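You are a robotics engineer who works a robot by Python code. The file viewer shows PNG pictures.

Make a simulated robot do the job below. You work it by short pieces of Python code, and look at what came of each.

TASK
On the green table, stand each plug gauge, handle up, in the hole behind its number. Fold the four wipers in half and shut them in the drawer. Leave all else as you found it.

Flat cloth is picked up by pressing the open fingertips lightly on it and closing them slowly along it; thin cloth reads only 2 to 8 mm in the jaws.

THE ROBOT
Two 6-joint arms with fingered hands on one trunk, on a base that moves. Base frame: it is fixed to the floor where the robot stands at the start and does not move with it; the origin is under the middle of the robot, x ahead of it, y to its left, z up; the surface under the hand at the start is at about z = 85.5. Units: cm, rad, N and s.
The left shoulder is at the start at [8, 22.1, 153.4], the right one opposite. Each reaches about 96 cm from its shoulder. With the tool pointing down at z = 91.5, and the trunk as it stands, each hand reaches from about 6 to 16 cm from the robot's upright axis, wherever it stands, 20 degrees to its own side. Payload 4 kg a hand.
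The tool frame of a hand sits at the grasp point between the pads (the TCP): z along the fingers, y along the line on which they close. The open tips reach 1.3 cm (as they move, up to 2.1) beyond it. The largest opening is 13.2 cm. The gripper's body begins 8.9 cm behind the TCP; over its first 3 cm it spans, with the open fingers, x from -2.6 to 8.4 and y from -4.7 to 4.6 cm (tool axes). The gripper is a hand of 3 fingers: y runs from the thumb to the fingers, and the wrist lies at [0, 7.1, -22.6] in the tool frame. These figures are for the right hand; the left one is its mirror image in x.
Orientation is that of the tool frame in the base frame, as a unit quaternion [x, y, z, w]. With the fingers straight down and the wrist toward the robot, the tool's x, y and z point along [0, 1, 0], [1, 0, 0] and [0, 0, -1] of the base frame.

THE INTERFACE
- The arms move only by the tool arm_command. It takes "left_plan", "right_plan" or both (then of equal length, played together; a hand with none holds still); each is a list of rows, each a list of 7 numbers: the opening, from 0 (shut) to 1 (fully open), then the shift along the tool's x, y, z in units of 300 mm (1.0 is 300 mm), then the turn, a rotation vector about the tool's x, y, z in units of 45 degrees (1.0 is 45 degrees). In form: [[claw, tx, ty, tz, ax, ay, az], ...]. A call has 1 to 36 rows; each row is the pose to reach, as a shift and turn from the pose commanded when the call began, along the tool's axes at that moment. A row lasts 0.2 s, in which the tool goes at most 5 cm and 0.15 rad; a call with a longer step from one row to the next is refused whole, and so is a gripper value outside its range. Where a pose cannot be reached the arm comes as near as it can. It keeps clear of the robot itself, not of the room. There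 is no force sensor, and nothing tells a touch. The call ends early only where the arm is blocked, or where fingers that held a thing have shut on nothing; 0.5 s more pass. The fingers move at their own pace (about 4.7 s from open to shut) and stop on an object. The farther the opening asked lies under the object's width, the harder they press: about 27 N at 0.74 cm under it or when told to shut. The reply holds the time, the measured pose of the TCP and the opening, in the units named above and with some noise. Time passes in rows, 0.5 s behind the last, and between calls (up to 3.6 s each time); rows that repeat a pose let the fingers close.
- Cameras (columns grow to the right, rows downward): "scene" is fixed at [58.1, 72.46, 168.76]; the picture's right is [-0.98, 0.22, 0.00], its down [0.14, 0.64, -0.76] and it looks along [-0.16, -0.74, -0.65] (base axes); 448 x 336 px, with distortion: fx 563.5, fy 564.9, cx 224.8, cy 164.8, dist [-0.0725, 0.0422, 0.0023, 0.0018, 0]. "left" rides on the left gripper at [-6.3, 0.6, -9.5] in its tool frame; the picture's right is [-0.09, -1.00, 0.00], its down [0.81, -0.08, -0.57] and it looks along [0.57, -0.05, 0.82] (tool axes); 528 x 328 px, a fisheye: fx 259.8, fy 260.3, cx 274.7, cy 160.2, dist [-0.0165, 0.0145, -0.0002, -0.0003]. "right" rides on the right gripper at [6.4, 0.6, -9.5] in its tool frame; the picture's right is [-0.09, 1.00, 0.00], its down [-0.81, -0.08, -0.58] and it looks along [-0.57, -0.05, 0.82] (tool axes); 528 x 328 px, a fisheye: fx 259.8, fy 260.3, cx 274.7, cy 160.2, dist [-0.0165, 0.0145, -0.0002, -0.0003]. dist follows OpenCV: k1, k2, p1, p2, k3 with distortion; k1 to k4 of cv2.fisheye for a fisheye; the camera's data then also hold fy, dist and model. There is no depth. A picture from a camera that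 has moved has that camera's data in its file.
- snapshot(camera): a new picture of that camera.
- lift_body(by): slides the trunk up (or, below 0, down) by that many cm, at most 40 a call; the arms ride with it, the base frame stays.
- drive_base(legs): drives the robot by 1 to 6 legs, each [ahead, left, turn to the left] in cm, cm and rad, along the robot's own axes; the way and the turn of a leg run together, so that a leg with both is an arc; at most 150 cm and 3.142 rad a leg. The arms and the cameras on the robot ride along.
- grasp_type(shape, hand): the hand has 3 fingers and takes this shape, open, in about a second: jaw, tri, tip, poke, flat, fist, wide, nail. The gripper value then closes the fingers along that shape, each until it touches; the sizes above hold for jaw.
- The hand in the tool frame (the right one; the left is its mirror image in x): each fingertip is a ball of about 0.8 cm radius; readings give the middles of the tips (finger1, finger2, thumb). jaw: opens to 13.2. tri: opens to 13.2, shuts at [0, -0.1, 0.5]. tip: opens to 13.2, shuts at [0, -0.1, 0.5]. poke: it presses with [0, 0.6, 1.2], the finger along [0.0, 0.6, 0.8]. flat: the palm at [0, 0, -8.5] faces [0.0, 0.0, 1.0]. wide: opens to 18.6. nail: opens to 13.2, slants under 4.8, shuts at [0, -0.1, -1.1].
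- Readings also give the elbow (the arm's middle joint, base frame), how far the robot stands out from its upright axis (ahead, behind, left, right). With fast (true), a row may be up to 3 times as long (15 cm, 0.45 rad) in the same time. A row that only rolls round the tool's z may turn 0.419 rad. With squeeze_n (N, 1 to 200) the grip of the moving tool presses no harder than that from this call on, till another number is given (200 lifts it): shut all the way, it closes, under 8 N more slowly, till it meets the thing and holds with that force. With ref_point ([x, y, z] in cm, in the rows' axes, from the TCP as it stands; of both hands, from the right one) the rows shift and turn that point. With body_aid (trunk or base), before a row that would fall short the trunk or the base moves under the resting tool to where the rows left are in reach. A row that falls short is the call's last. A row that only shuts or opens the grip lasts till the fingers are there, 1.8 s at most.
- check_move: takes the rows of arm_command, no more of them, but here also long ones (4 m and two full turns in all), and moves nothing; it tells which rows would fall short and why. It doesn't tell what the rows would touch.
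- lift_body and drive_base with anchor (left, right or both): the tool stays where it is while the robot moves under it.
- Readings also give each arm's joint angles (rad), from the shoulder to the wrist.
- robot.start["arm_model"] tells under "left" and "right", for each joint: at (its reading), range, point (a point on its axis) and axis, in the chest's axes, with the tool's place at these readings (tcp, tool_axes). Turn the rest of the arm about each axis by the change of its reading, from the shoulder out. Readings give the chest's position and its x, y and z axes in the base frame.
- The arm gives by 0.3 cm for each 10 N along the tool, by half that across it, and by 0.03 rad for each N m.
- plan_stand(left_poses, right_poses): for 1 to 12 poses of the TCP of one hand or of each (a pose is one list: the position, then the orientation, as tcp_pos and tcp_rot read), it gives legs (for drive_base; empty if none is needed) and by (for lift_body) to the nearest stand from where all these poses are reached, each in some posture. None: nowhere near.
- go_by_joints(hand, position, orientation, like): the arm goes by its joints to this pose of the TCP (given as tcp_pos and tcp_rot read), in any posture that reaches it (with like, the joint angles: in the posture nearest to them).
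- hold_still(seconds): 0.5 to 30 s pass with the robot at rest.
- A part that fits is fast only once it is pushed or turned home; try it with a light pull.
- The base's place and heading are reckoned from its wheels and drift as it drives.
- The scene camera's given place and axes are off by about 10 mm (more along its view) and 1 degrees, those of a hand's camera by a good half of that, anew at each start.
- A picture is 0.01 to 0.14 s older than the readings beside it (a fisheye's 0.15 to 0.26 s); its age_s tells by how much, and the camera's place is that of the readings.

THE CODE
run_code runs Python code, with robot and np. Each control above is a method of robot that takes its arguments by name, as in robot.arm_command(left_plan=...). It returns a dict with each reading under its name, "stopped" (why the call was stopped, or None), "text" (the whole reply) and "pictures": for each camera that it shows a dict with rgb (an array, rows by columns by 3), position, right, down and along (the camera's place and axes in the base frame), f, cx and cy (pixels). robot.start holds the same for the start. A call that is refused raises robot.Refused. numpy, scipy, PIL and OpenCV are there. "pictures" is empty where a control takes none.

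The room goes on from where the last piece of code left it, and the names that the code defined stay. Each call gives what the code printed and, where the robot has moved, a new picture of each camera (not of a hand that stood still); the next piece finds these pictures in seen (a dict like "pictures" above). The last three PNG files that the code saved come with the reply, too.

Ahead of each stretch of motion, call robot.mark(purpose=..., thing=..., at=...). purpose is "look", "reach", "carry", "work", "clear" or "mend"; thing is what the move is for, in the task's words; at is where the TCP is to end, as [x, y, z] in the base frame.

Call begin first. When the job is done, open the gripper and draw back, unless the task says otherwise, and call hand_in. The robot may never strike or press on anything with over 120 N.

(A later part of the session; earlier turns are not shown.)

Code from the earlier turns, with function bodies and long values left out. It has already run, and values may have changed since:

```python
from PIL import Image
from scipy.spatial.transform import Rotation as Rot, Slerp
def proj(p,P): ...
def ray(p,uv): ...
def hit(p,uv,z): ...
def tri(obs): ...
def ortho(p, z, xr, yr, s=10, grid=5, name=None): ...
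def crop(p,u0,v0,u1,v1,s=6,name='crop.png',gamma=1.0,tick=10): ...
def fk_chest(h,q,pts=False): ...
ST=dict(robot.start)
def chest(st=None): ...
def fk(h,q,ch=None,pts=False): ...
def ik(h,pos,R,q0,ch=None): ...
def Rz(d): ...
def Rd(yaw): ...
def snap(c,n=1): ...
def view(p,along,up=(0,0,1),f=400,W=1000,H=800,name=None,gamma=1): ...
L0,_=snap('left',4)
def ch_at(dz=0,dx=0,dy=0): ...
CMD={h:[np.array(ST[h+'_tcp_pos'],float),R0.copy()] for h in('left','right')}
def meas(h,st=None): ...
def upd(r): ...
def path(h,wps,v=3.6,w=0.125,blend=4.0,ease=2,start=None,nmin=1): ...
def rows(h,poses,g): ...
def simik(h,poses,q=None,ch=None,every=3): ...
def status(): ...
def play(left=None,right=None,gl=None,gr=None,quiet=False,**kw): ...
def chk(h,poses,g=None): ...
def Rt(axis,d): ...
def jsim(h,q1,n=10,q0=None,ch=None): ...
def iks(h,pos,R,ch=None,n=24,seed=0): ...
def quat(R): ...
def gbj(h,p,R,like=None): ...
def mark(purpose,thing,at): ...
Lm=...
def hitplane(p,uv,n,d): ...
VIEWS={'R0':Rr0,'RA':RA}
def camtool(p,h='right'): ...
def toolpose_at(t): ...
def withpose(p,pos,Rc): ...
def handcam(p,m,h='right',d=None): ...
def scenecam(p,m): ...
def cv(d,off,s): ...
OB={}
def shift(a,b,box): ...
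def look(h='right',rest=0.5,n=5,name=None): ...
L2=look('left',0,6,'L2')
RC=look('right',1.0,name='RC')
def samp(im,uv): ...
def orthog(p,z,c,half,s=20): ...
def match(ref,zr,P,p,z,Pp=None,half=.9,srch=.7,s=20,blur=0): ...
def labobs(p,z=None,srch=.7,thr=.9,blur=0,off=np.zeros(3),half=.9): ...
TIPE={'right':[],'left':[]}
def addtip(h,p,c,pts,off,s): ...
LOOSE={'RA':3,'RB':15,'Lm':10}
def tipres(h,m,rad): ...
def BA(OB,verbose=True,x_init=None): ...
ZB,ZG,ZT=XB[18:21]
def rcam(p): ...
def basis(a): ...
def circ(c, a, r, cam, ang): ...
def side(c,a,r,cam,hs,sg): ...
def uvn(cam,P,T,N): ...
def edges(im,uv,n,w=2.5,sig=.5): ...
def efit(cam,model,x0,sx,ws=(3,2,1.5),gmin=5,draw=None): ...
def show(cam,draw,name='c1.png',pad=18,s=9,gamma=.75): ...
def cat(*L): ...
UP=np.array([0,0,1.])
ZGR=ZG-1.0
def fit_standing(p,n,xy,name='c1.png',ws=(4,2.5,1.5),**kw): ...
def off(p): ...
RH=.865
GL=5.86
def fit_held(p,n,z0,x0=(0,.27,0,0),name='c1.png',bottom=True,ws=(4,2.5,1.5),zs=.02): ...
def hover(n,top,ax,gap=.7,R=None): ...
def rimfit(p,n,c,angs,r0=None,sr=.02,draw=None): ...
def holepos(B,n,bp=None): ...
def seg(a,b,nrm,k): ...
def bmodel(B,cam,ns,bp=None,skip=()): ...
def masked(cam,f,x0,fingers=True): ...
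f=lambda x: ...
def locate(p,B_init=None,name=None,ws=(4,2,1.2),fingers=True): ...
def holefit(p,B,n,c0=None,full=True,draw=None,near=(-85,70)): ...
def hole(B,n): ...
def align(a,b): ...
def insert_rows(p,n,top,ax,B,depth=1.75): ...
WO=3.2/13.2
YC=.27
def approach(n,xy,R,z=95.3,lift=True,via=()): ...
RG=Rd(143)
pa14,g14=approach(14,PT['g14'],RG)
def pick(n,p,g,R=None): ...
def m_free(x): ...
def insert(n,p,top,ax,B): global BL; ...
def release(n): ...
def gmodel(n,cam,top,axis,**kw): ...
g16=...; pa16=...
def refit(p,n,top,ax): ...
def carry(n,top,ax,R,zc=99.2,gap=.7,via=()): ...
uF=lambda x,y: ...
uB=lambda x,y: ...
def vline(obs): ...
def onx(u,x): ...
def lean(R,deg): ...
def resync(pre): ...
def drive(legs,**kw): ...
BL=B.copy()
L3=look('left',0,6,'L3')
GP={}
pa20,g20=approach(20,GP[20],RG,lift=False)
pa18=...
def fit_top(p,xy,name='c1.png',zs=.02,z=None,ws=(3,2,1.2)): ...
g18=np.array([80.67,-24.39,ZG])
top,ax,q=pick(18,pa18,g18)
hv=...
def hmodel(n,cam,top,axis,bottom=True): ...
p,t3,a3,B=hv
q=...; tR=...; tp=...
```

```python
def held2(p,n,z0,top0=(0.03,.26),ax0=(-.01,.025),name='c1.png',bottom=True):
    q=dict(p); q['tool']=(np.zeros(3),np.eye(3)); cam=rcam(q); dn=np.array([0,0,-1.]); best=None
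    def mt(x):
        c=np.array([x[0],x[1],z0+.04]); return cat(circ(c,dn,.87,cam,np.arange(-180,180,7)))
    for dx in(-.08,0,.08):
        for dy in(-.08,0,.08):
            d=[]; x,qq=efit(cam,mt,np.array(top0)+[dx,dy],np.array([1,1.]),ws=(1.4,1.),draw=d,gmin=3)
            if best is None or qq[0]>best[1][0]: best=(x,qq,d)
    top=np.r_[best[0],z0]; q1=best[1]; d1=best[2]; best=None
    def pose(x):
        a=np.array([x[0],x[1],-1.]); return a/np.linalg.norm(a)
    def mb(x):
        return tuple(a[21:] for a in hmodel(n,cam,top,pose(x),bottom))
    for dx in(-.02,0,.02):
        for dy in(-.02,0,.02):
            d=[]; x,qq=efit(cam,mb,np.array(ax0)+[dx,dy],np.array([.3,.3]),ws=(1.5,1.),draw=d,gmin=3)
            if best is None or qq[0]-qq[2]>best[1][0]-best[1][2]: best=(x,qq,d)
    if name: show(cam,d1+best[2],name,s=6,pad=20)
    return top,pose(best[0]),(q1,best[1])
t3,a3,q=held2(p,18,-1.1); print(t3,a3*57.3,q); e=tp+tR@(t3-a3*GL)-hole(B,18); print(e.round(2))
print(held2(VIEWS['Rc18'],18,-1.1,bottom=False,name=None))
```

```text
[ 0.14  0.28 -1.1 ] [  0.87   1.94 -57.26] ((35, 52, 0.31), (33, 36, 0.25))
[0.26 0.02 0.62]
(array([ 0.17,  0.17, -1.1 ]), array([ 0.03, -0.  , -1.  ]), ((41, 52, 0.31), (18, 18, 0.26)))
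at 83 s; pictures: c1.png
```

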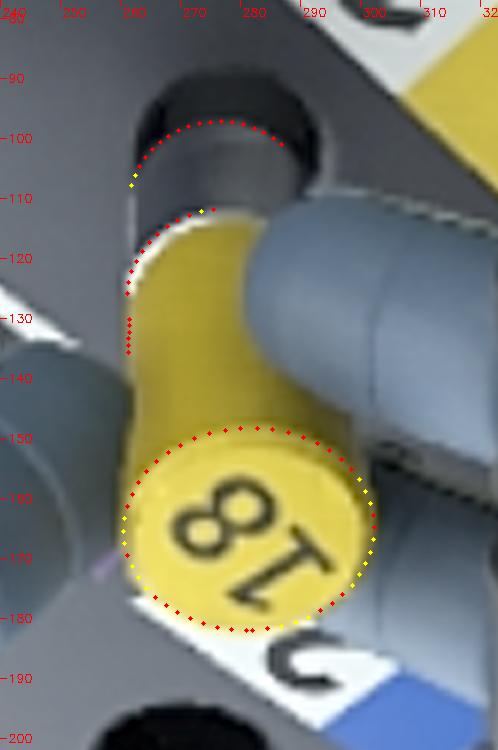

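```python
bot=t3-a3*GL+tR.T@np.array([-.02,0,0]); tm=np.array([.11,.27,-1.1]); a3=(tm-bot)/np.linalg.norm(tm-bot); t3=bot+a3*GL
def insert(n,p,top,ax,B):
    global BL
    play(right=insert_rows(p,n,top,ax,B,depth=1.74),quiet=True)
    pi=look('right',0,name=f'Ri{n}'); t2,a2,q=held2(pi,n,top[2],top[:2],ax[:2],name=None,bottom=False); t1,_,_=held2(p,n,top[2],top[:2],ax[:2],name=None,bottom=False)
    cam=rcam({**pi,'tool':(np.zeros(3),np.eye(3))}); du=np.linalg.norm(proj(cam,t2)-proj(cam,t1))
    B2,qb=locate(pi,B); tp,tR=pi['tool']; e=tp+tR@(t2-a2*GL)-hole(B2,n)
    print('inserted',n,'top moved px',du.round(1),q,'w',pi['w'],'bottom-hole',e.round(2),'tcp-cmd',off(pi).round(2)); BL=B.copy()
    return du<3 and e[2]<-1.35 and q[0][0]>24
if insert(18,p,t3,a3,B):
    release(18); pa28,g28=approach(28,GP[28]+[.05,-.05,0],RG); print(fit_top(pa28,g28,None))
```

```text
bottom-hole [0.24 0.02 0.62] tilt [-3.1 -0.1]
inserted 18 top moved px 1.0 ((36, 52, 0.27), (18, 18, 0.15)) w 0.81 bottom-hole [ 0.02  0.02 -1.56] tcp-cmd [ 0.06  0.03 -0.04]
gauge 18 released: top over block 4.39 (31, 34, 0.24) w 3.26
gauge 28 [ 77.44 -16.21  91.74] (49, 55, 0.23) moved [0.04 0.12 0.  ]
(array([ 77.44, -16.24,  91.74,   0.89]), (43, 43, 0.21))
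at 90 s; pictures: scene, right, c2.png, c1.png
```

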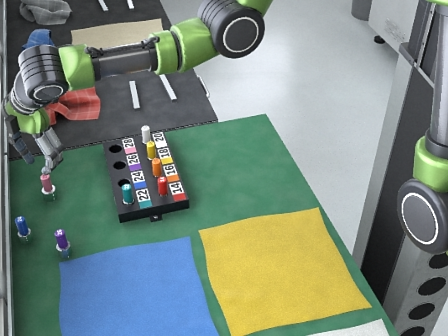

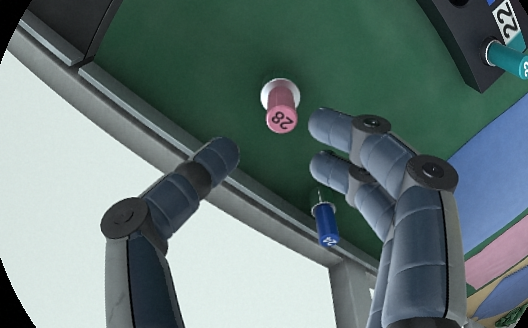

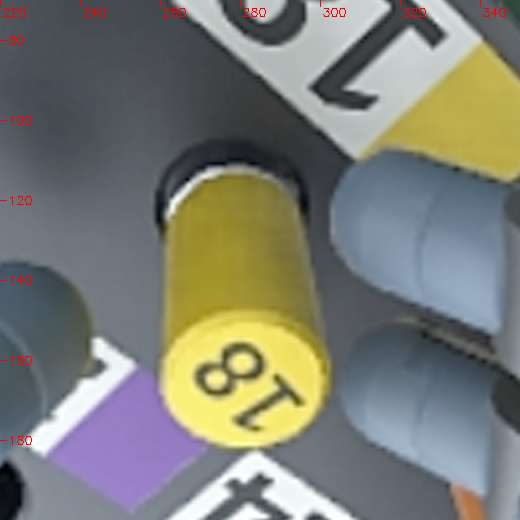

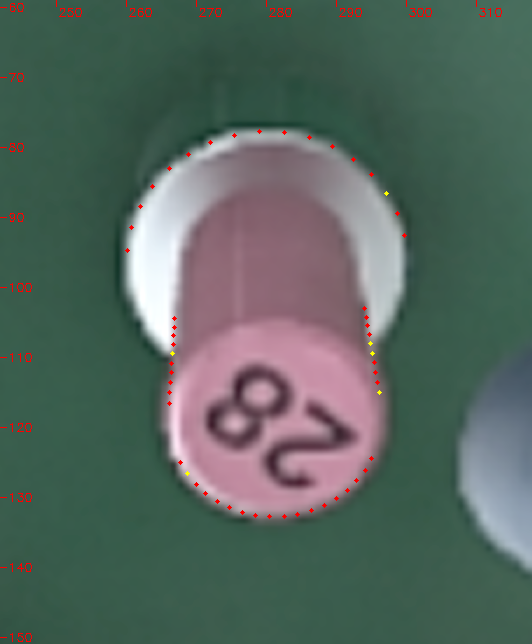

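```python
def pick(n,p,g,R=None):
    R=CMD['right'][1] if R is None else R
    gz=np.r_[g[:2],ZGR-.45]   # middle of the three contacts
    tgt=gz-YC*R[:,1]-.45*R[:,2]-off(p)
    RP=path('right',[(np.r_[tgt[:2],93.6],R),(tgt,R)],v=1.3,blend=1.5,ease=1.5)
    r=play(right=RP+[RP[-1]],gr=[WO]*len(RP)+[0],quiet=True,squeeze_n=10)
    pc=look('right',.5,name=f'Rc{n}'); tp,tR=pc['tool']
    t0=tR.T@(np.r_[g[:2],ZG]-tp); a0=tR.T@UP
    top,ax,q=held2(pc,n,t0[2],t0[:2],a0[:2]+[0,.02],bottom=False,name=None)
    t2,a2,q2=fit_held(pc,n,t0[2],x0=np.r_[top[:2],ax[:2]],bottom=False,name=None,ws=(2,1.2))
    print('held',n,'w',pc['w'],top,(ax[:2]*57.3).round(1),q,t2,(a2[:2]*57.3).round(1),q2)
    a=(ax+a2)/np.linalg.norm(ax+a2)
    return (top+t2)/2,a,q2
def carry(n,top,ax,R,zc=99.2,gap=.7,via=()):
    cp,cR=CMD['right']; R=align(R@ax,UP)@R; H=hole(BL,n)
    ph=H+[0,0,gap]-R@(top-ax*GL)-np.array([.08,.02,-.05])
    mark('carry',f'plug gauge {n}',ph-[0,0,gap+1.72])
    RP=path('right',[(np.r_[cp[:2],zc],cR)]+list(via)+[(np.r_[ph[:2],zc],R),(ph,R)],v=3.0,w=.11,blend=2.5,ease=2)
    play(right=RP,quiet=True)
    p=look('right',.5,name=f'Rh{n}'); t3,a3,q3=held2(p,n,top[2],top[:2],ax[:2])
    bot=t3-a3*GL; t3=t3+[-.03,0,0]; a3=(t3-bot)/np.linalg.norm(t3-bot); t3=bot+a3*GL
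    B,qb=locate(p); tp,tR=p['tool']
    print('hover',n,'w',p['w'],t3,(a3[:2]*57.3).round(1),q3,'B',B,qb,'bottom-hole',(tp+tR@(t3-a3*GL)-hole(B,n)).round(2))
    return p,t3,a3,B
print(fit_standing(pa28,24,GP[24],None,ws=(3,2,1.2)))
top,ax,q=pick(28,pa28,g28)
if q[0]>22 and .5<ST['right_width']<1.4: hv=carry(28,top,ax,RG,zc=96.5)
```

```text
(array([81.75, -5.1 , 91.74]), (32, 55, 0.3))
held 28 w 1.03 [-0.04  0.33 -1.04] [-0.3  1. ] ((35, 52, 0.32), (18, 18, 0.13)) [-0.05  0.34 -1.04] [-0.5  1.3] (39, 39, 0.17)
hover 28 w 1.04 [-0.09  0.37 -1.04] [-0.2  2.2] ((39, 52, 0.34), (36, 36, 0.18)) B [ 58.53 -18.06  88.36   5.66] (131, 142, 0.12) bottom-hole [0.05 0.12 0.64]
at 97 s; pictures: scene, right, c1.png
```

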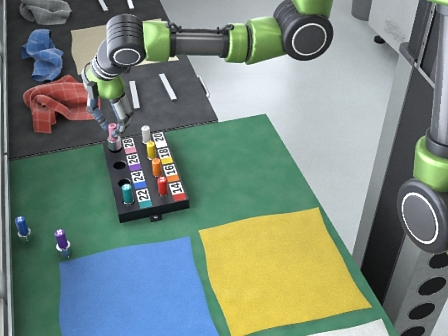

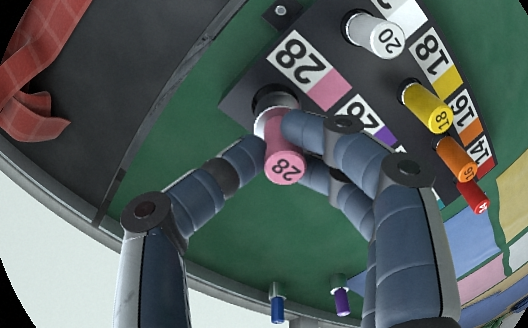

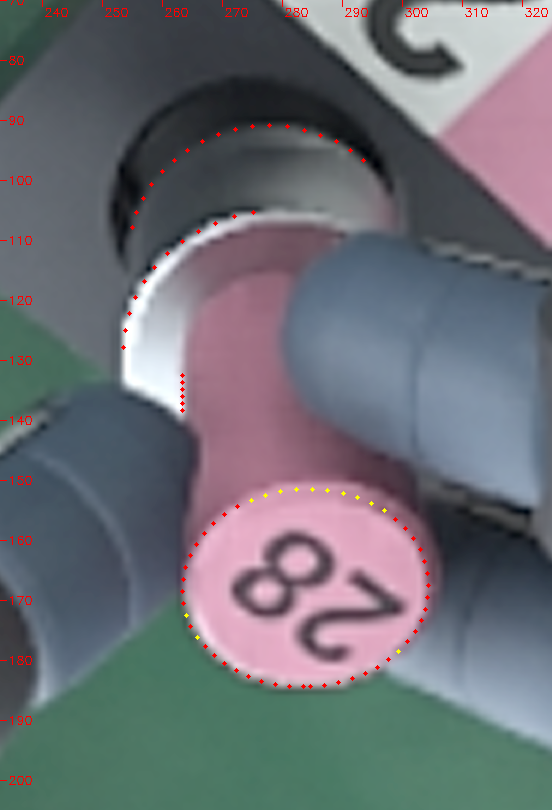

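```python
if insert(28,*hv):
    release(28); pa26,g26=approach(26,GP[26]+[.15,0,0],RG); print(fit_top(pa26,g26,None))
```

```text
bottom-hole [0.05 0.12 0.64] tilt [-1.1  0.3]
inserted 28 top moved px 0.8 ((38, 52, 0.32), (18, 18, 0.19)) w 1.03 bottom-hole [-0.01 -0.04 -1.58] tcp-cmd [ 0.09 -0.02 -0.11]
gauge 28 released: top over block 4.22 (26, 34, 0.23) w 3.29
gauge 26 [74.3  -0.17 91.74] (47, 55, 0.26) moved [-0.07  0.06  0.  ]
(array([74.29, -0.19, 91.74,  0.88]), (39, 43, 0.29))
at 104 s; pictures: scene, right, c2.png, c1.png
```

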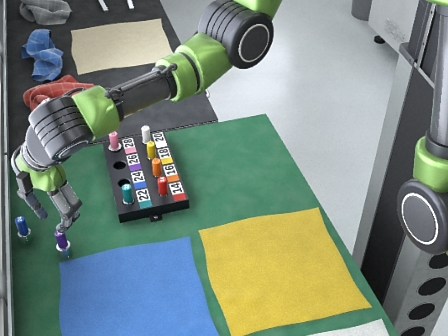

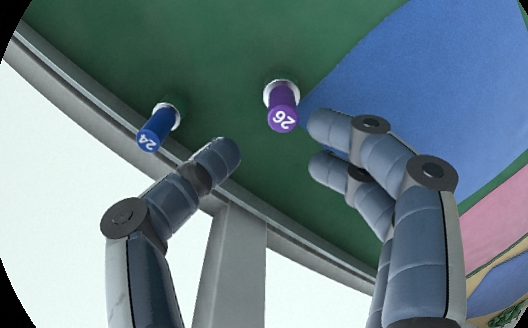

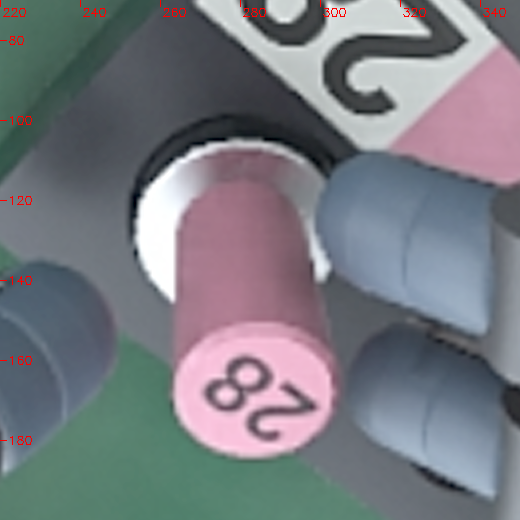

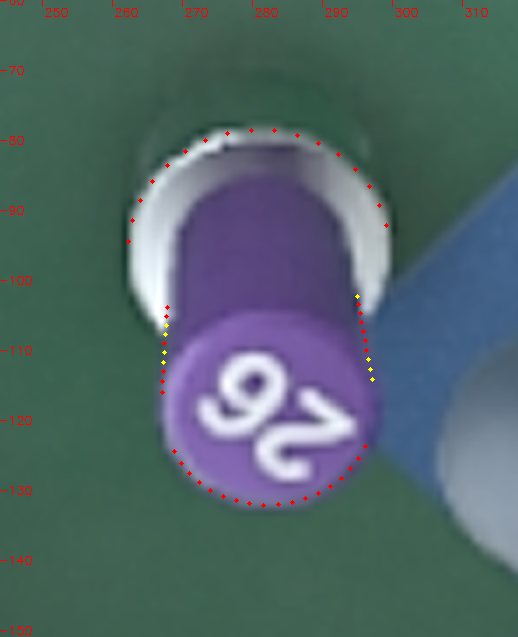

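```python
GP[24],q=fit_standing(pa26,24,GP[24],None,ws=(3,2,1.2)); print(GP[24],q)
top,ax,q=pick(26,pa26,g26)
if q[0]>22 and .5<ST['right_width']<1.4: hv=carry(26,top,ax,RG,zc=96.8)
```

```text
[81.71 -4.94 91.74] (47, 55, 0.3)
held 26 w 1.12 [ 0.06  0.28 -1.  ] [-0.2  1. ] ((38, 52, 0.23), (18, 18, 0.11)) [ 0.04  0.25 -1.  ] [-0.4  0.6] (38, 39, 0.21)
hover 26 w 1.12 [ 0.02  0.26 -1.  ] [-0.7  0.9] ((35, 52, 0.22), (32, 36, 0.2)) B [ 58.55 -17.95  88.42   5.63] (127, 131, 0.2) bottom-hole [-0.02 -0.11  0.59]
at 111 s; pictures: scene, right, c1.png
```

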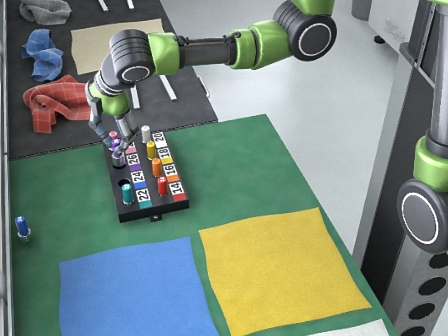

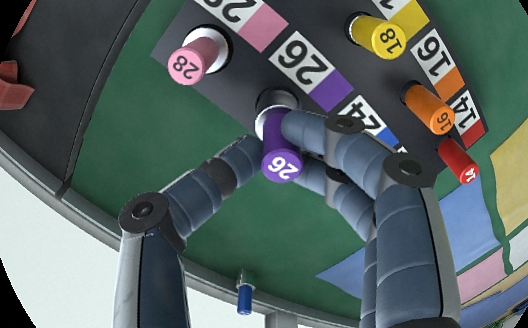

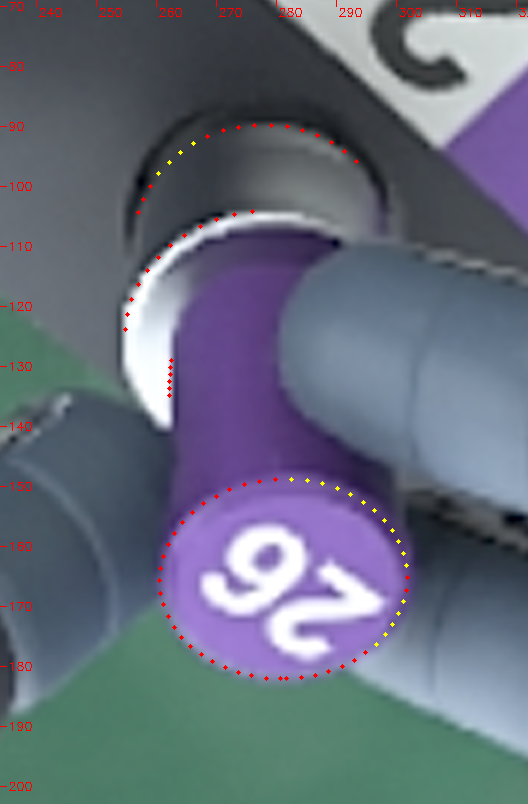

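```python
if insert(26,*hv):
    release(26)
    RBl=lean(RG,7); cp,cR=CMD['right']; tg=np.r_[GP[24][:2],95.3]-YC*RBl[:,1]
    RP=path('right',[(np.r_[cp[:2],96.6],cR),(tg,RBl),(tg-[0,0,4.7],RBl)],v=3.,w=.11,blend=2); simik('right',RP,every=5); print(robot.check_move(right_plan=rows('right',RP,WO))['text'])
```

```text
bottom-hole [-0.02 -0.11  0.59] tilt [-0.1  0.1]
inserted 26 top moved px 0.1 ((36, 52, 0.29), (17, 18, 0.21)) w 1.08 bottom-hole [ 0.06  0.02 -1.44] tcp-cmd [ 0.07 -0.   -0.02]
gauge 26 released: top over block 4.18 (30, 34, 0.25) w 3.22
0 [ 62.4 -20.6  92.4] [-0.14 -0.04  0.    1.69 -0.5  -1.18 -2.27] err 0.0 elb [ 23. -22. 116.] wr [ 57. -17. 115.]
5 [ 69.8 -14.7  96.1] [-0.26  0.16  0.    1.56 -0.56 -1.25 -2.18] err 0.0 elb [ 30. -19. 117.] wr [ 63. -11. 118.]
10 [81.  -5.8 95.3] [-0.37  0.52  0.    0.98 -0.7  -1.09 -1.9 ] err 0.0 elb [ 41. -14. 123.] wr [ 73.  -2. 117.]
13 [81.9 -5.1 90.6] [-0.38  0.63  0.    0.65 -0.8  -0.93 -1.71] err 0.0 elb [ 44. -13. 126.] wr [ 74.  -1. 112.]
every row is in reach
right fingertips at the last pose, as now bent (base frame): [[79.5, -4.6, 89.8], [80.9, -2.6, 90.0], [84.0, -6.5, 90.4]]
at 115 s; pictures: scene, right, c2.png
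```

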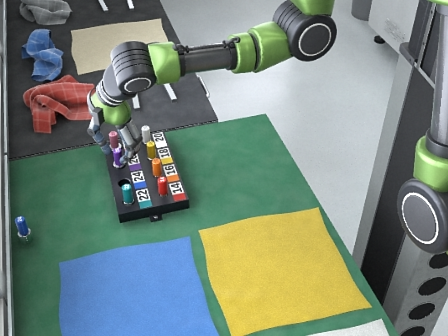

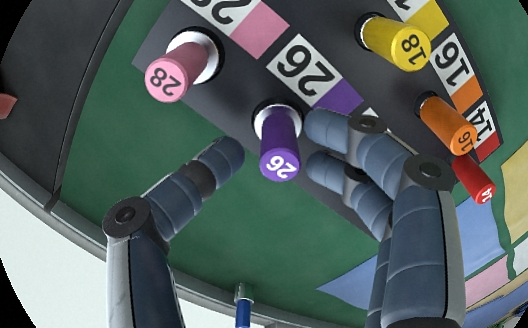

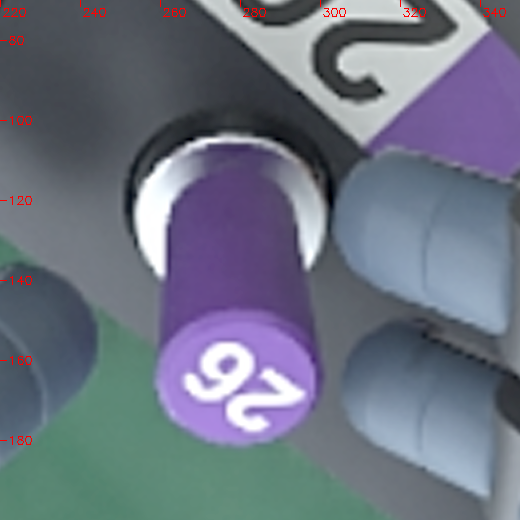

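```python
RBl=lean(RG,5)
pa24,g24=approach(24,GP[24],RBl); print(fit_top(pa24,g24,None)); status()
```

```text
gauge 24 [81.77 -5.   91.74] (37, 55, 0.31) moved [ 0.06 -0.07  0.  ]
(array([81.75, -5.  , 91.74,  0.89]), (34, 43, 0.23))
left [ 21.    60.03 101.  ] dcmd [ 0.14  0.07 -0.01] rot [ 0.01 -0.07  0.  ] w 13.19 q [1.789, 0.093, 0.0, 1.778, 0.77, -1.855, 2.073]
right [82.01 -5.07 95.31] dcmd [ 0.08  0.03 -0.01] rot [0.01 0.06 0.18] w 3.15 q [-0.375, 0.571, 0.0, 0.918, -0.689, -1.094, -1.902]
t 118.5 chest [13.23, 0.18, 153.47] base [13.57, 0.12, -0.003] out [75.0, 29.0, 71.0, 31.0]
at 118 s; pictures: scene, right, c1.png
```

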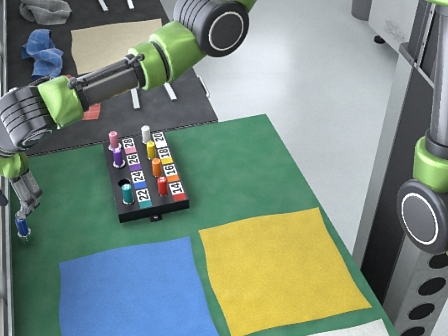

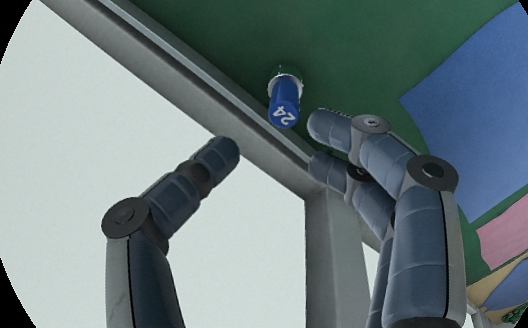

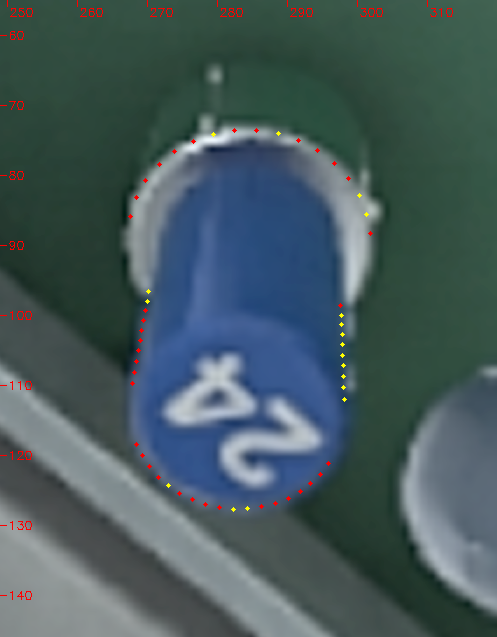

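```python
top,ax,q=pick(24,pa24,(g24+np.array([81.75,-5.,ZG]))/2)
if q[0]>20 and .5<ST['right_width']<1.4: hv=carry(24,top,ax,RBl,zc=97.)
```

```text
held 24 w 0.88 [-0.03  0.21 -1.05] [-2.9 -2.5] ((30, 52, 0.33), (17, 18, 0.3)) [-0.03  0.25 -1.05] [-2.9 -1.7] (33, 39, 0.23)
hover 24 w 0.94 [-0.07  0.27 -1.05] [-3.3 -0.8] ((44, 52, 0.24), (33, 36, 0.25)) B [ 58.57 -17.95  88.38   5.58] (106, 109, 0.11) bottom-hole [ 0.05 -0.03  0.73]
at 125 s; pictures: scene, right, c1.png
```

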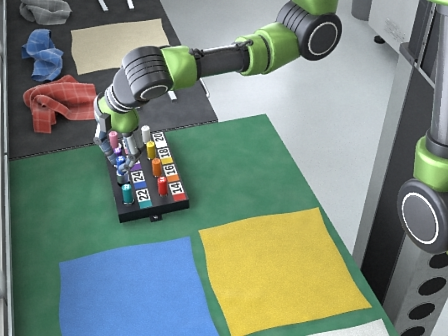

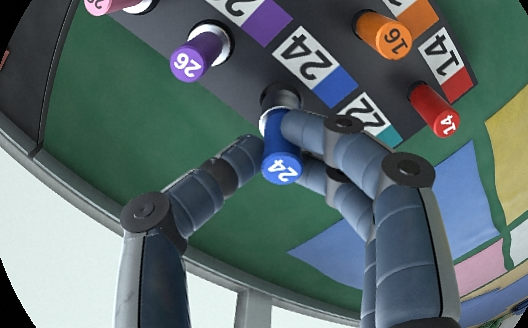

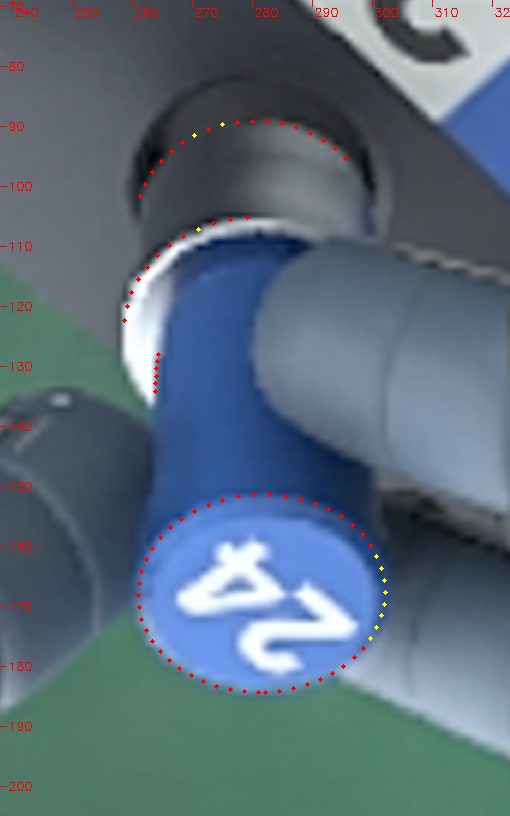

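```python
if insert(24,*hv):
    release(24)
    cp,cR=CMD['right']; play(right=path('right',[(np.r_[cp[:2],97.5],cR)],v=2.5,ease=1.5),quiet=True)
    pE=look('right',.5,name='REnd'); S2,_=snap('scene',6)
    # heights: collar rings and tops, from all views after release
    def topfit(views,n):
        obs=[]
        for v in views:
            p=VIEWS[v]; cam=rcam(p); B,q=locate(p); H=hole(B,n); u=proj(cam,H+[0,0,4.2])
            if not(25<u[0]<503 and 20<u[1]<100): continue
            x,qq=fit_top(p,H,None,z=B[2]+4.2,zs=.001,ws=(3,1.5,1))
            if qq[0]<26: continue
            c=dict(cam); c['position']=cam['position']-(B-BL)[:3]; obs.append((c,proj(cam,x[:3])))
        return obs
    order=[22,14,16,20,18,28,26,24]
    for n in order:
        vs=[f'R{k}{m}' for m in order[order.index(n)+1:] for k in 'hr']+['REnd']
        obs=topfit(vs,n)
        if len(obs)>=2:
            X,e=tri(obs); print(n,len(obs),(X-hole(BL,n)).round(2),np.abs(e).max())
        else: print(n,len(obs))
    crop(S2,90,115,200,225,8,'c1.png')
```

```text
bottom-hole [ 0.05 -0.03  0.73] tilt [-1.2  1. ]
inserted 24 top moved px 0.3 ((43, 52, 0.27), (18, 18, 0.15)) w 0.94 bottom-hole [ 0.08  0.05 -1.59] tcp-cmd [ 0.05  0.01 -0.02]
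gauge 24 released: top over block 4.23 (32, 34, 0.25) w 3.2
22 0
14 1
16 3 [ 0.02 -0.01  4.16] 0.3
20 3 [0.04 0.03 4.14] 0.3
18 2 [ 0.14 -0.18  4.49] 0.0
28 2 [-0.   -0.05  4.26] 0.3
26 3 [0.1  0.03 4.05] 0.2
24 0
at 131 s; pictures: scene, right, c2.png, c1.png
```

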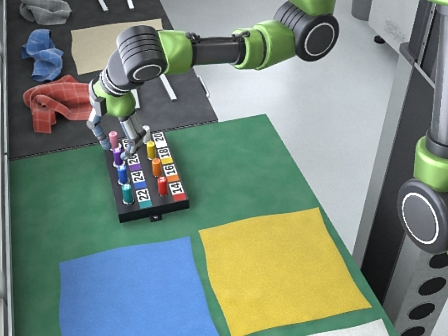

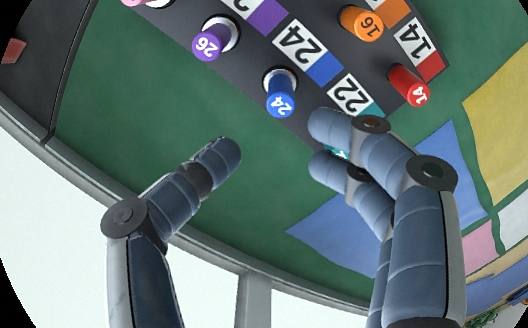

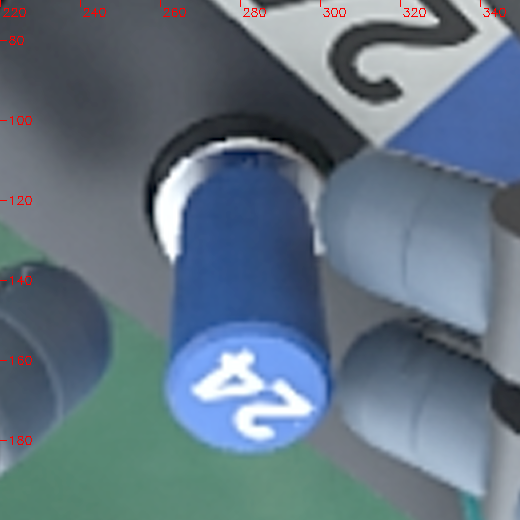

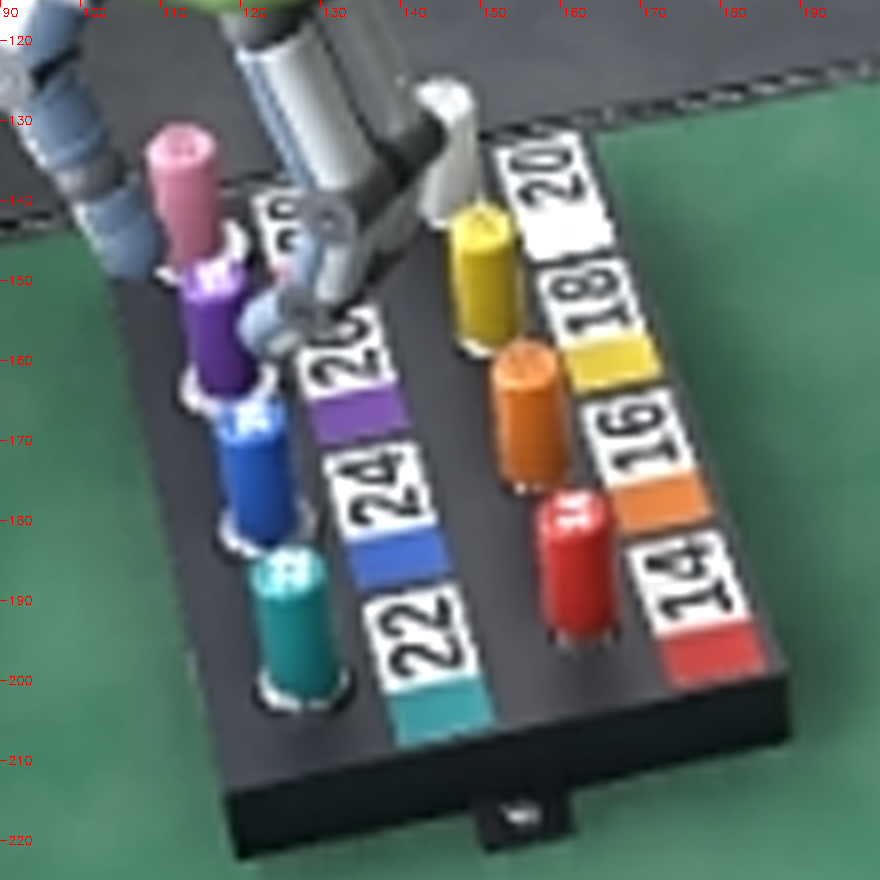

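```python
crop(L2,190,90,528,328,4,'c1.png',gamma=.7,tick=20); crop(L3,140,50,528,328,4,'c2.png',gamma=.7,tick=20); crop(Lm,0,0,528,328,3,'c3.png',gamma=.7,tick=20)
```

```text
at 131 s; pictures: c1.png, c2.png, c3.png
```

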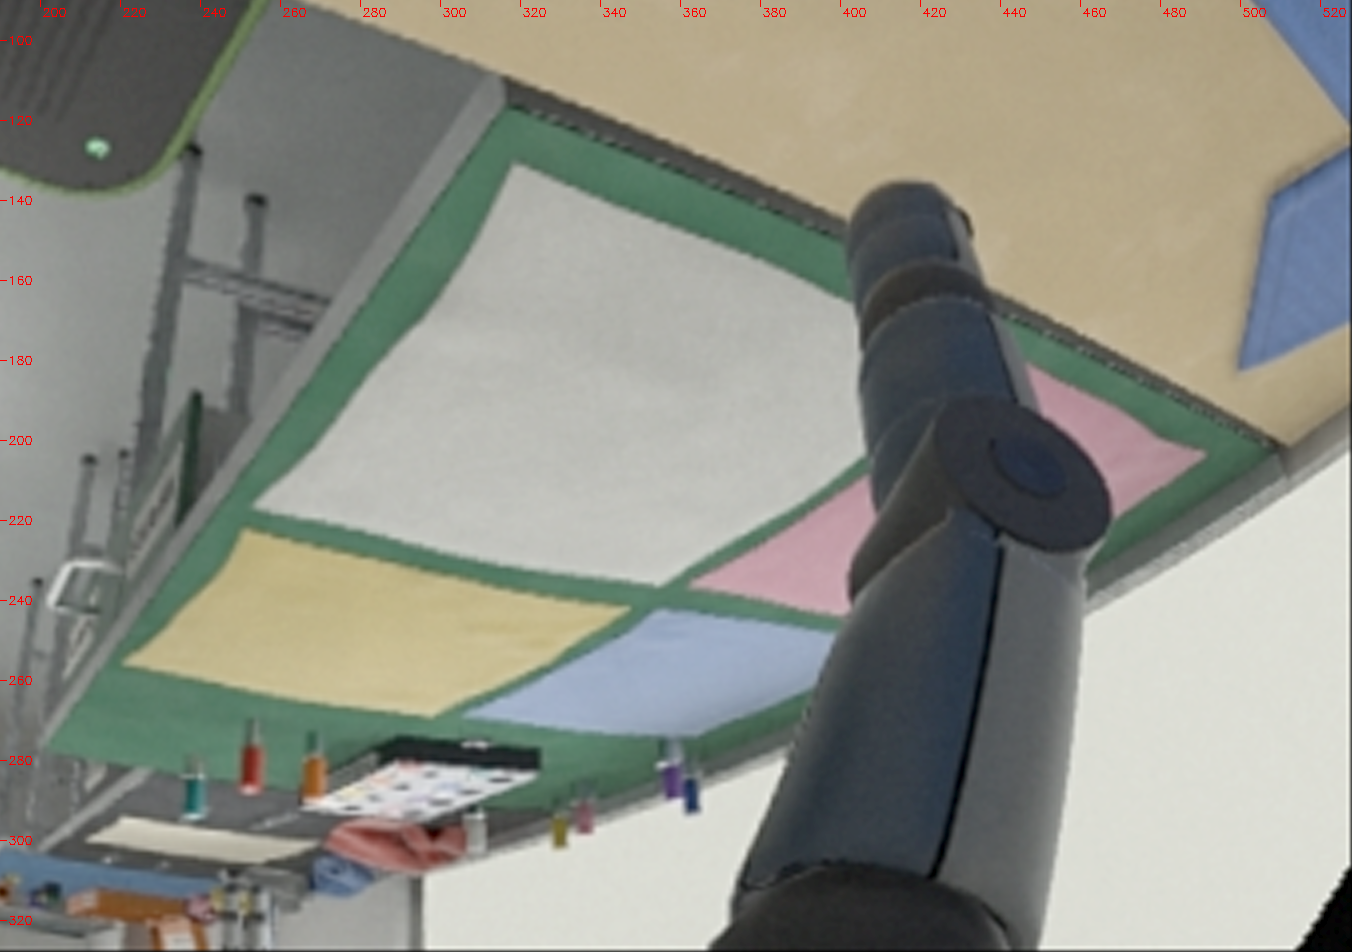

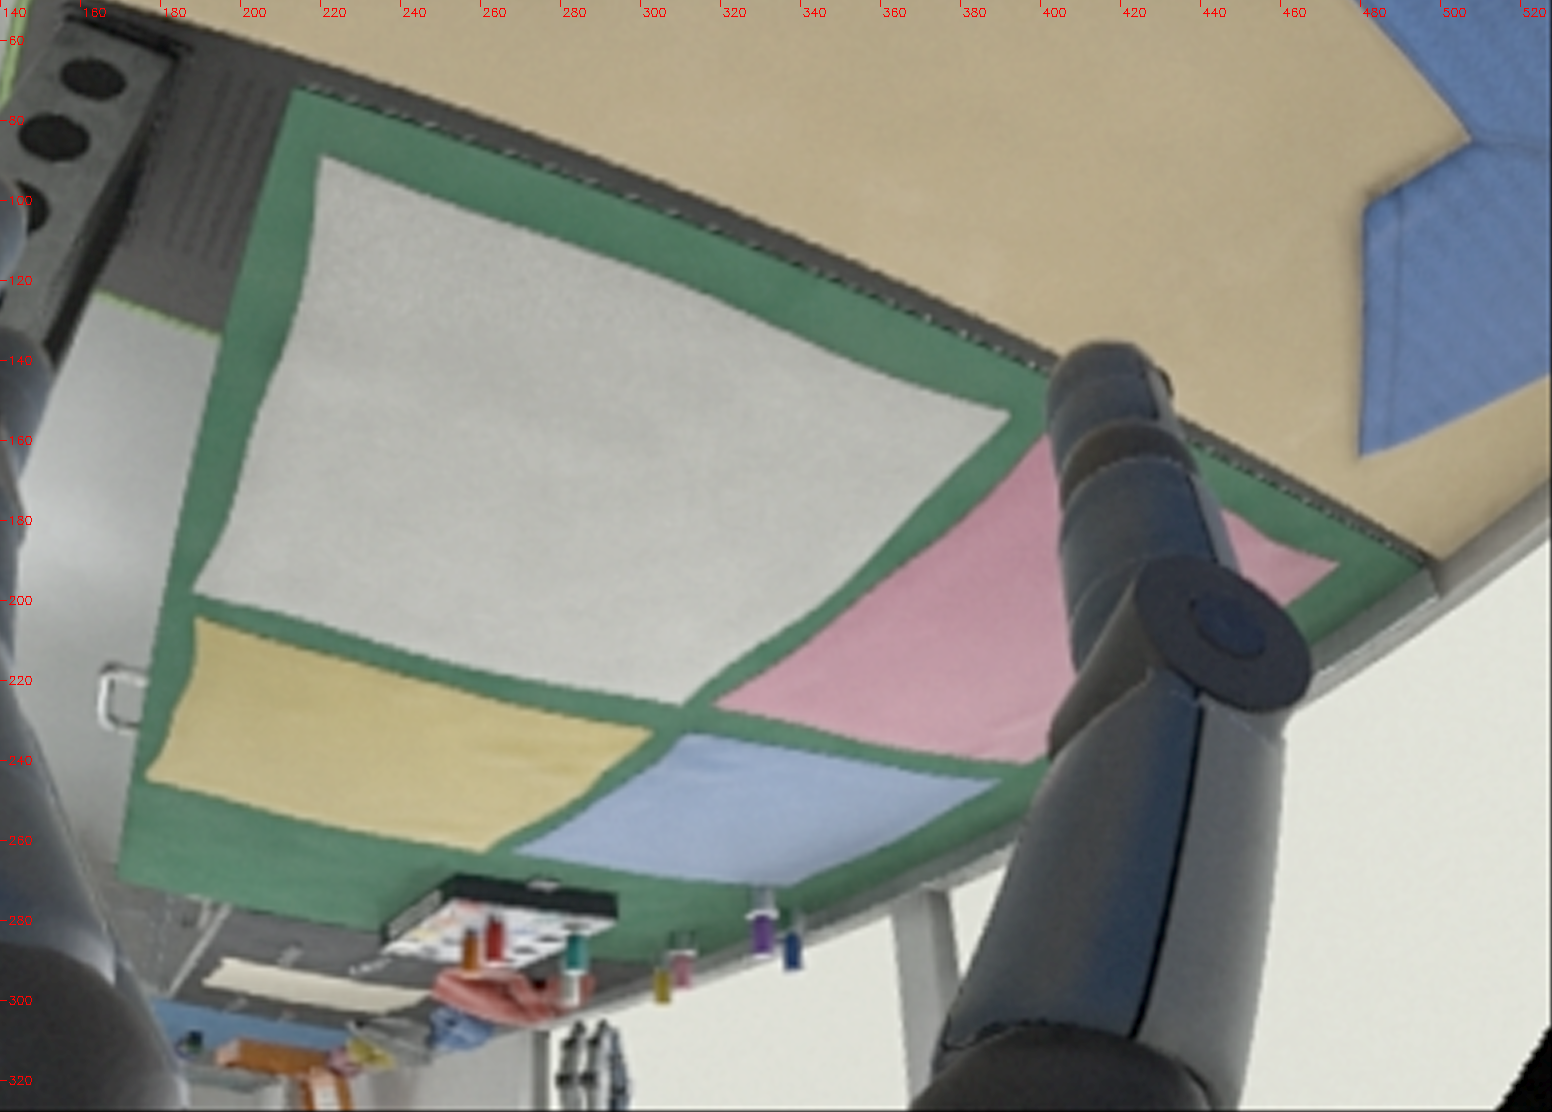

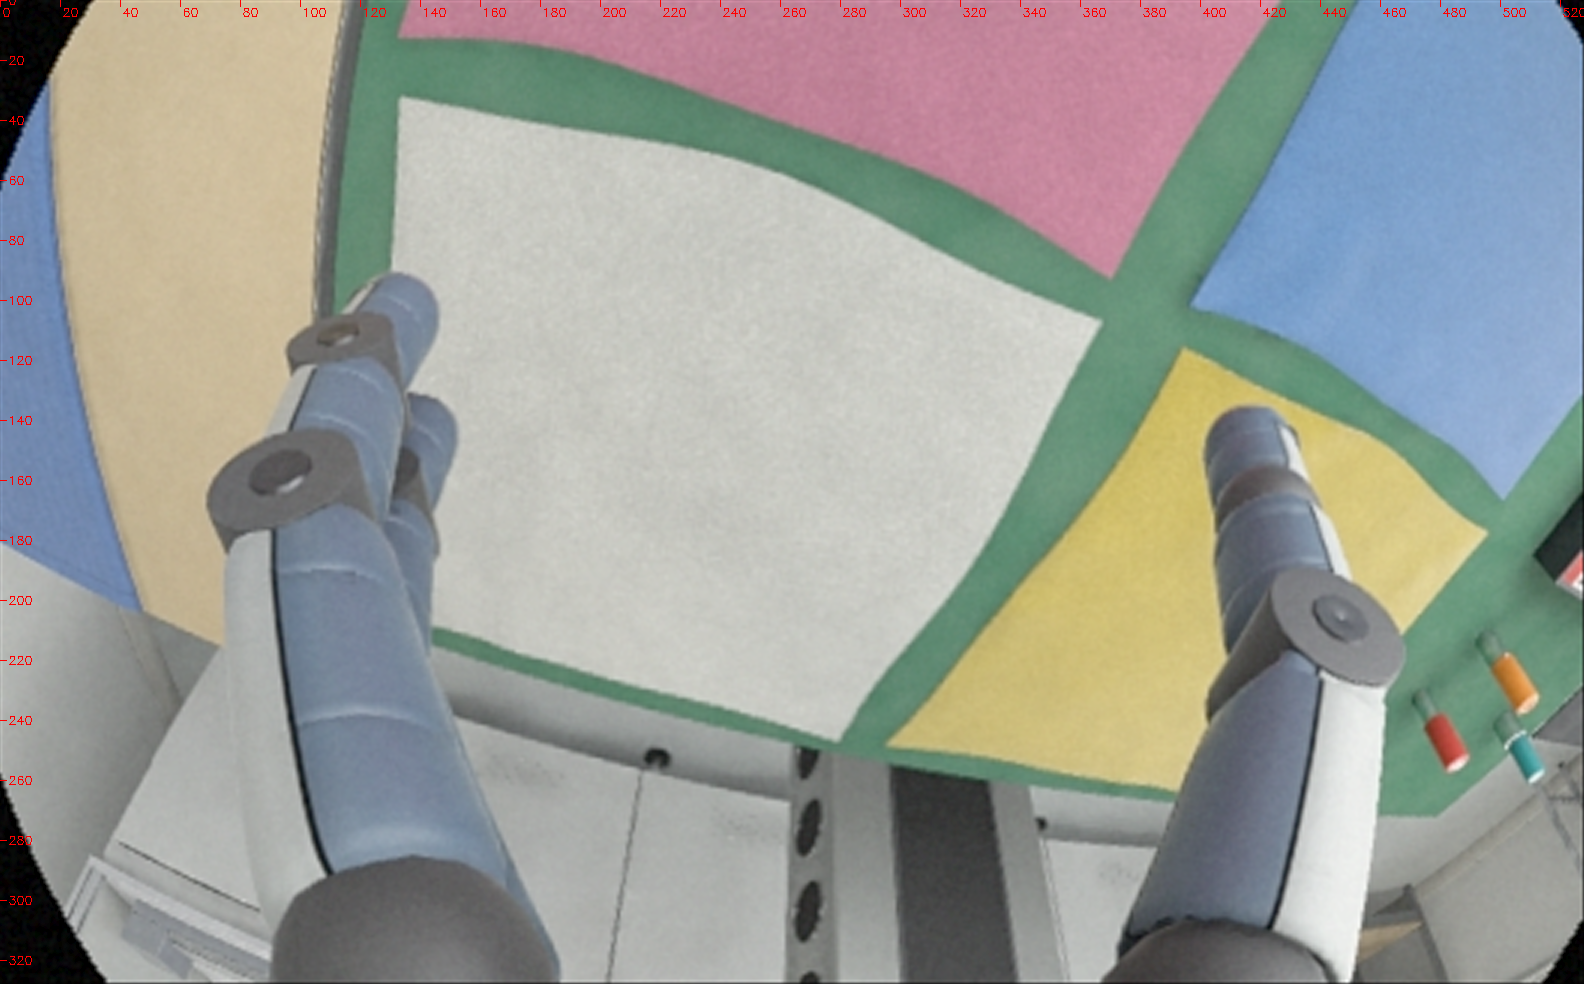

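```python
VIEWS['L0']=L0; L0['tool']=meas('left',robot.start); VIEWS['Lm']=Lm; Lm['tool']=meas('left',toolpose_at(4.0))
OB['L2']=cv(dict(wWnl=(514,160),wWnr=(251,509),wWfr=(661,587),wYnl=(243,527),wYnr=(121,665),wYfr=(432,717),wYfl=(635,607),wBnl=(657,609),wBnr=(459,715),wBfr=(700,737),wPnr=(686,587),wPfl=(1209,454),tNL=(508,108),tNR=(44,749),g22=(195,816),g14=(252,791),g16=(314,800),g20=(477,851),g18=(560,847),g28=(585,831),g26=(673,797),g24=(692,812)),(190,90),4)
OB['L3']=cv(dict(wWnl=(319,154),wWnr=(191,593),wWfr=(682,706),wWfl=(1012,412),wYnl=(197,616),wYnr=(145,779),wYfr=(484,852),wYfl=(654,730),wBnl=(683,733),wBnr=(506,852),wBfl=(1006,780),wBfr=(788,887),wPnr=(711,707),wPfl=(1342,563),tNL=(296,88),tNR=(118,878),g28=(682,986),g18=(662,1001),g26=(763,951),g24=(792,967),g20=(574,1003)),(140,50),4)
OB['Lm']=cv(dict(wPnl=(399,38),wWfl=(401,96),wPnr=(1113,279),wWfr=(1103,320),wBnl=(1189,305),wYfl=(1183,347),wBnr=(1505,500),wYfr=(1489,532),wWnr=(839,741),wYnl=(885,746),g14=(1459,765),g16=(1527,706),g22=(1536,777),tNR=(1436,815)),(0,0),3)
OB['L0']=cv(dict(wBfl=(668,486),wBnl=(1169,498),wPfr=(683,534),wPnr=(1159,543),wPfl=(720,795),wPnl=(1057,791),wWfl=(1084,786),wWfr=(1184,534),wWnr=(1485,529),wYnl=(1498,496),wYfl=(1200,482)),(-1/3,-1/3),3)
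OB['S'].update(cv(dict(wYnl=(1114,921),wWnr=(1145,956)),(-1/3,-1/3),3))
TIPE['left']=[]
addtip('left',Lm,(-1.2,7.4,.5),[(395,271),(425,283),(438,315)],(0,0),3); addtip('left',Lm,(1.2,7.4,.5),[(420,393),(448,408),(458,440)],(0,0),3); addtip('left',Lm,(0,-7.5,.38),[(1250,406),(1215,420),(1204,455)],(0,0),3)
LOOSE.update(Lm=3,L3=3,L0=3,L2=2)
XB2,PT2,CC2=BA(OB)
print({k:v[:2].round(1).tolist() for k,v in PT2.items() if k[0] in 'wt'})
o1=crop(L2,190,205,240,260,10,None,gamma=.6); o2=crop(L3,150,195,200,250,10,None,gamma=.6); o3=crop(RC,435,15,495,90,8,None,gamma=.7)
Image.fromarray(np.hstack([o1,o2,o3[:550]])).save('c1.png')
```

```text
right [ 0.3  -0.04 -0.28] [ 0.06 -0.01 -0.48] sd [0.03 0.03 0.06] [0.09 0.09 0.11]
left [ 0.04  0.14 -0.63] [ 0.03  0.87 -0.15] sd [0.04 0.04 0.05] [0.11 0.11 0.1 ]
scene [0.46 0.69 0.34] [0.86 0.   0.79] sd [0.31 0.19 0.25] [0.11 0.13 0.11]
z block,gauge top,table,tip r [88.25 91.61 85.79  0.81] [0.07 0.07 0.07 0.02]
tips [ 0.06 -0.01 -0.03  0.    0.   -0.06 -0.01  0.    0.01  0.02  0.04  0.02 -0.    0.   -0.03 -0.06 -0.02  0.    0.05 -0.01  0.04] [-0.05 -0.02  0.    0.01  0.01 -0.    0.03  0.01 -0.02]
RB 41 rms 0.23 worst wBfr 0.9 [ 0.51  0.17  0.02 -0.02 -0.06 -1.34]
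RA 39 rms 0.21 worst bNL 0.5 [ 0.08  0.04 -0.05 -0.06 -0.01 -0.04]
S 48 rms 0.43 worst bFR 1.1 
RB2 41 rms 0.22 worst wBfr 0.7 [ 0.02  0.01 -0.   -0.   -0.02 -0.  ]
RC 29 rms 0.22 worst tBNL 0.5 [-0.04 -0.   -0.    0.01  0.05 -0.01]
L2 22 rms 0.62 worst wBfr 1.4 [ 0.02 -0.02 -0.01 -0.01 -0.02 -0.03]
L3 21 rms 0.73 worst wBnr 1.5 [-0.01  0.   -0.05 -0.07 -0.05  0.18]
Lm 14 rms 0.4 worst tNR 0.7 [-0.01 -0.    0.05  0.12  0.    0.09]
L0 11 rms 0.53 worst wBnl 1.0 [ 0.06 -0.06  0.11 -0.04 -0.07  0.14]
{'tBNL': [49.2, -7.3], 'tBNR': [51.4, -30.2], 'tNL': [17.4, 52.2], 'tNR': [25.6, -35.0], 'wBfl': [73.7, 27.0], 'wBfr': [75.3, 2.4], 'wBnl': [48.4, 25.1], 'wBnr': [50.3, 0.4], 'wPfl': [71.1, 54.9], 'wPfr': [73.0, 29.9], 'wPnl': [45.8, 53.1], 'wPnr': [47.8, 28.3], 'wWfl': [43.9, 52.5], 'wWfr': [46.4, 27.7], 'wWnl': [18.7, 50.5], 'wWnr': [21.1, 25.5], 'wYfl': [47.0, 24.3], 'wYfr': [48.5, -0.6], 'wYnl': [21.8, 23.0], 'wYnr': [23.2, -1.9]}
at 131 s; pictures: c1.png
```

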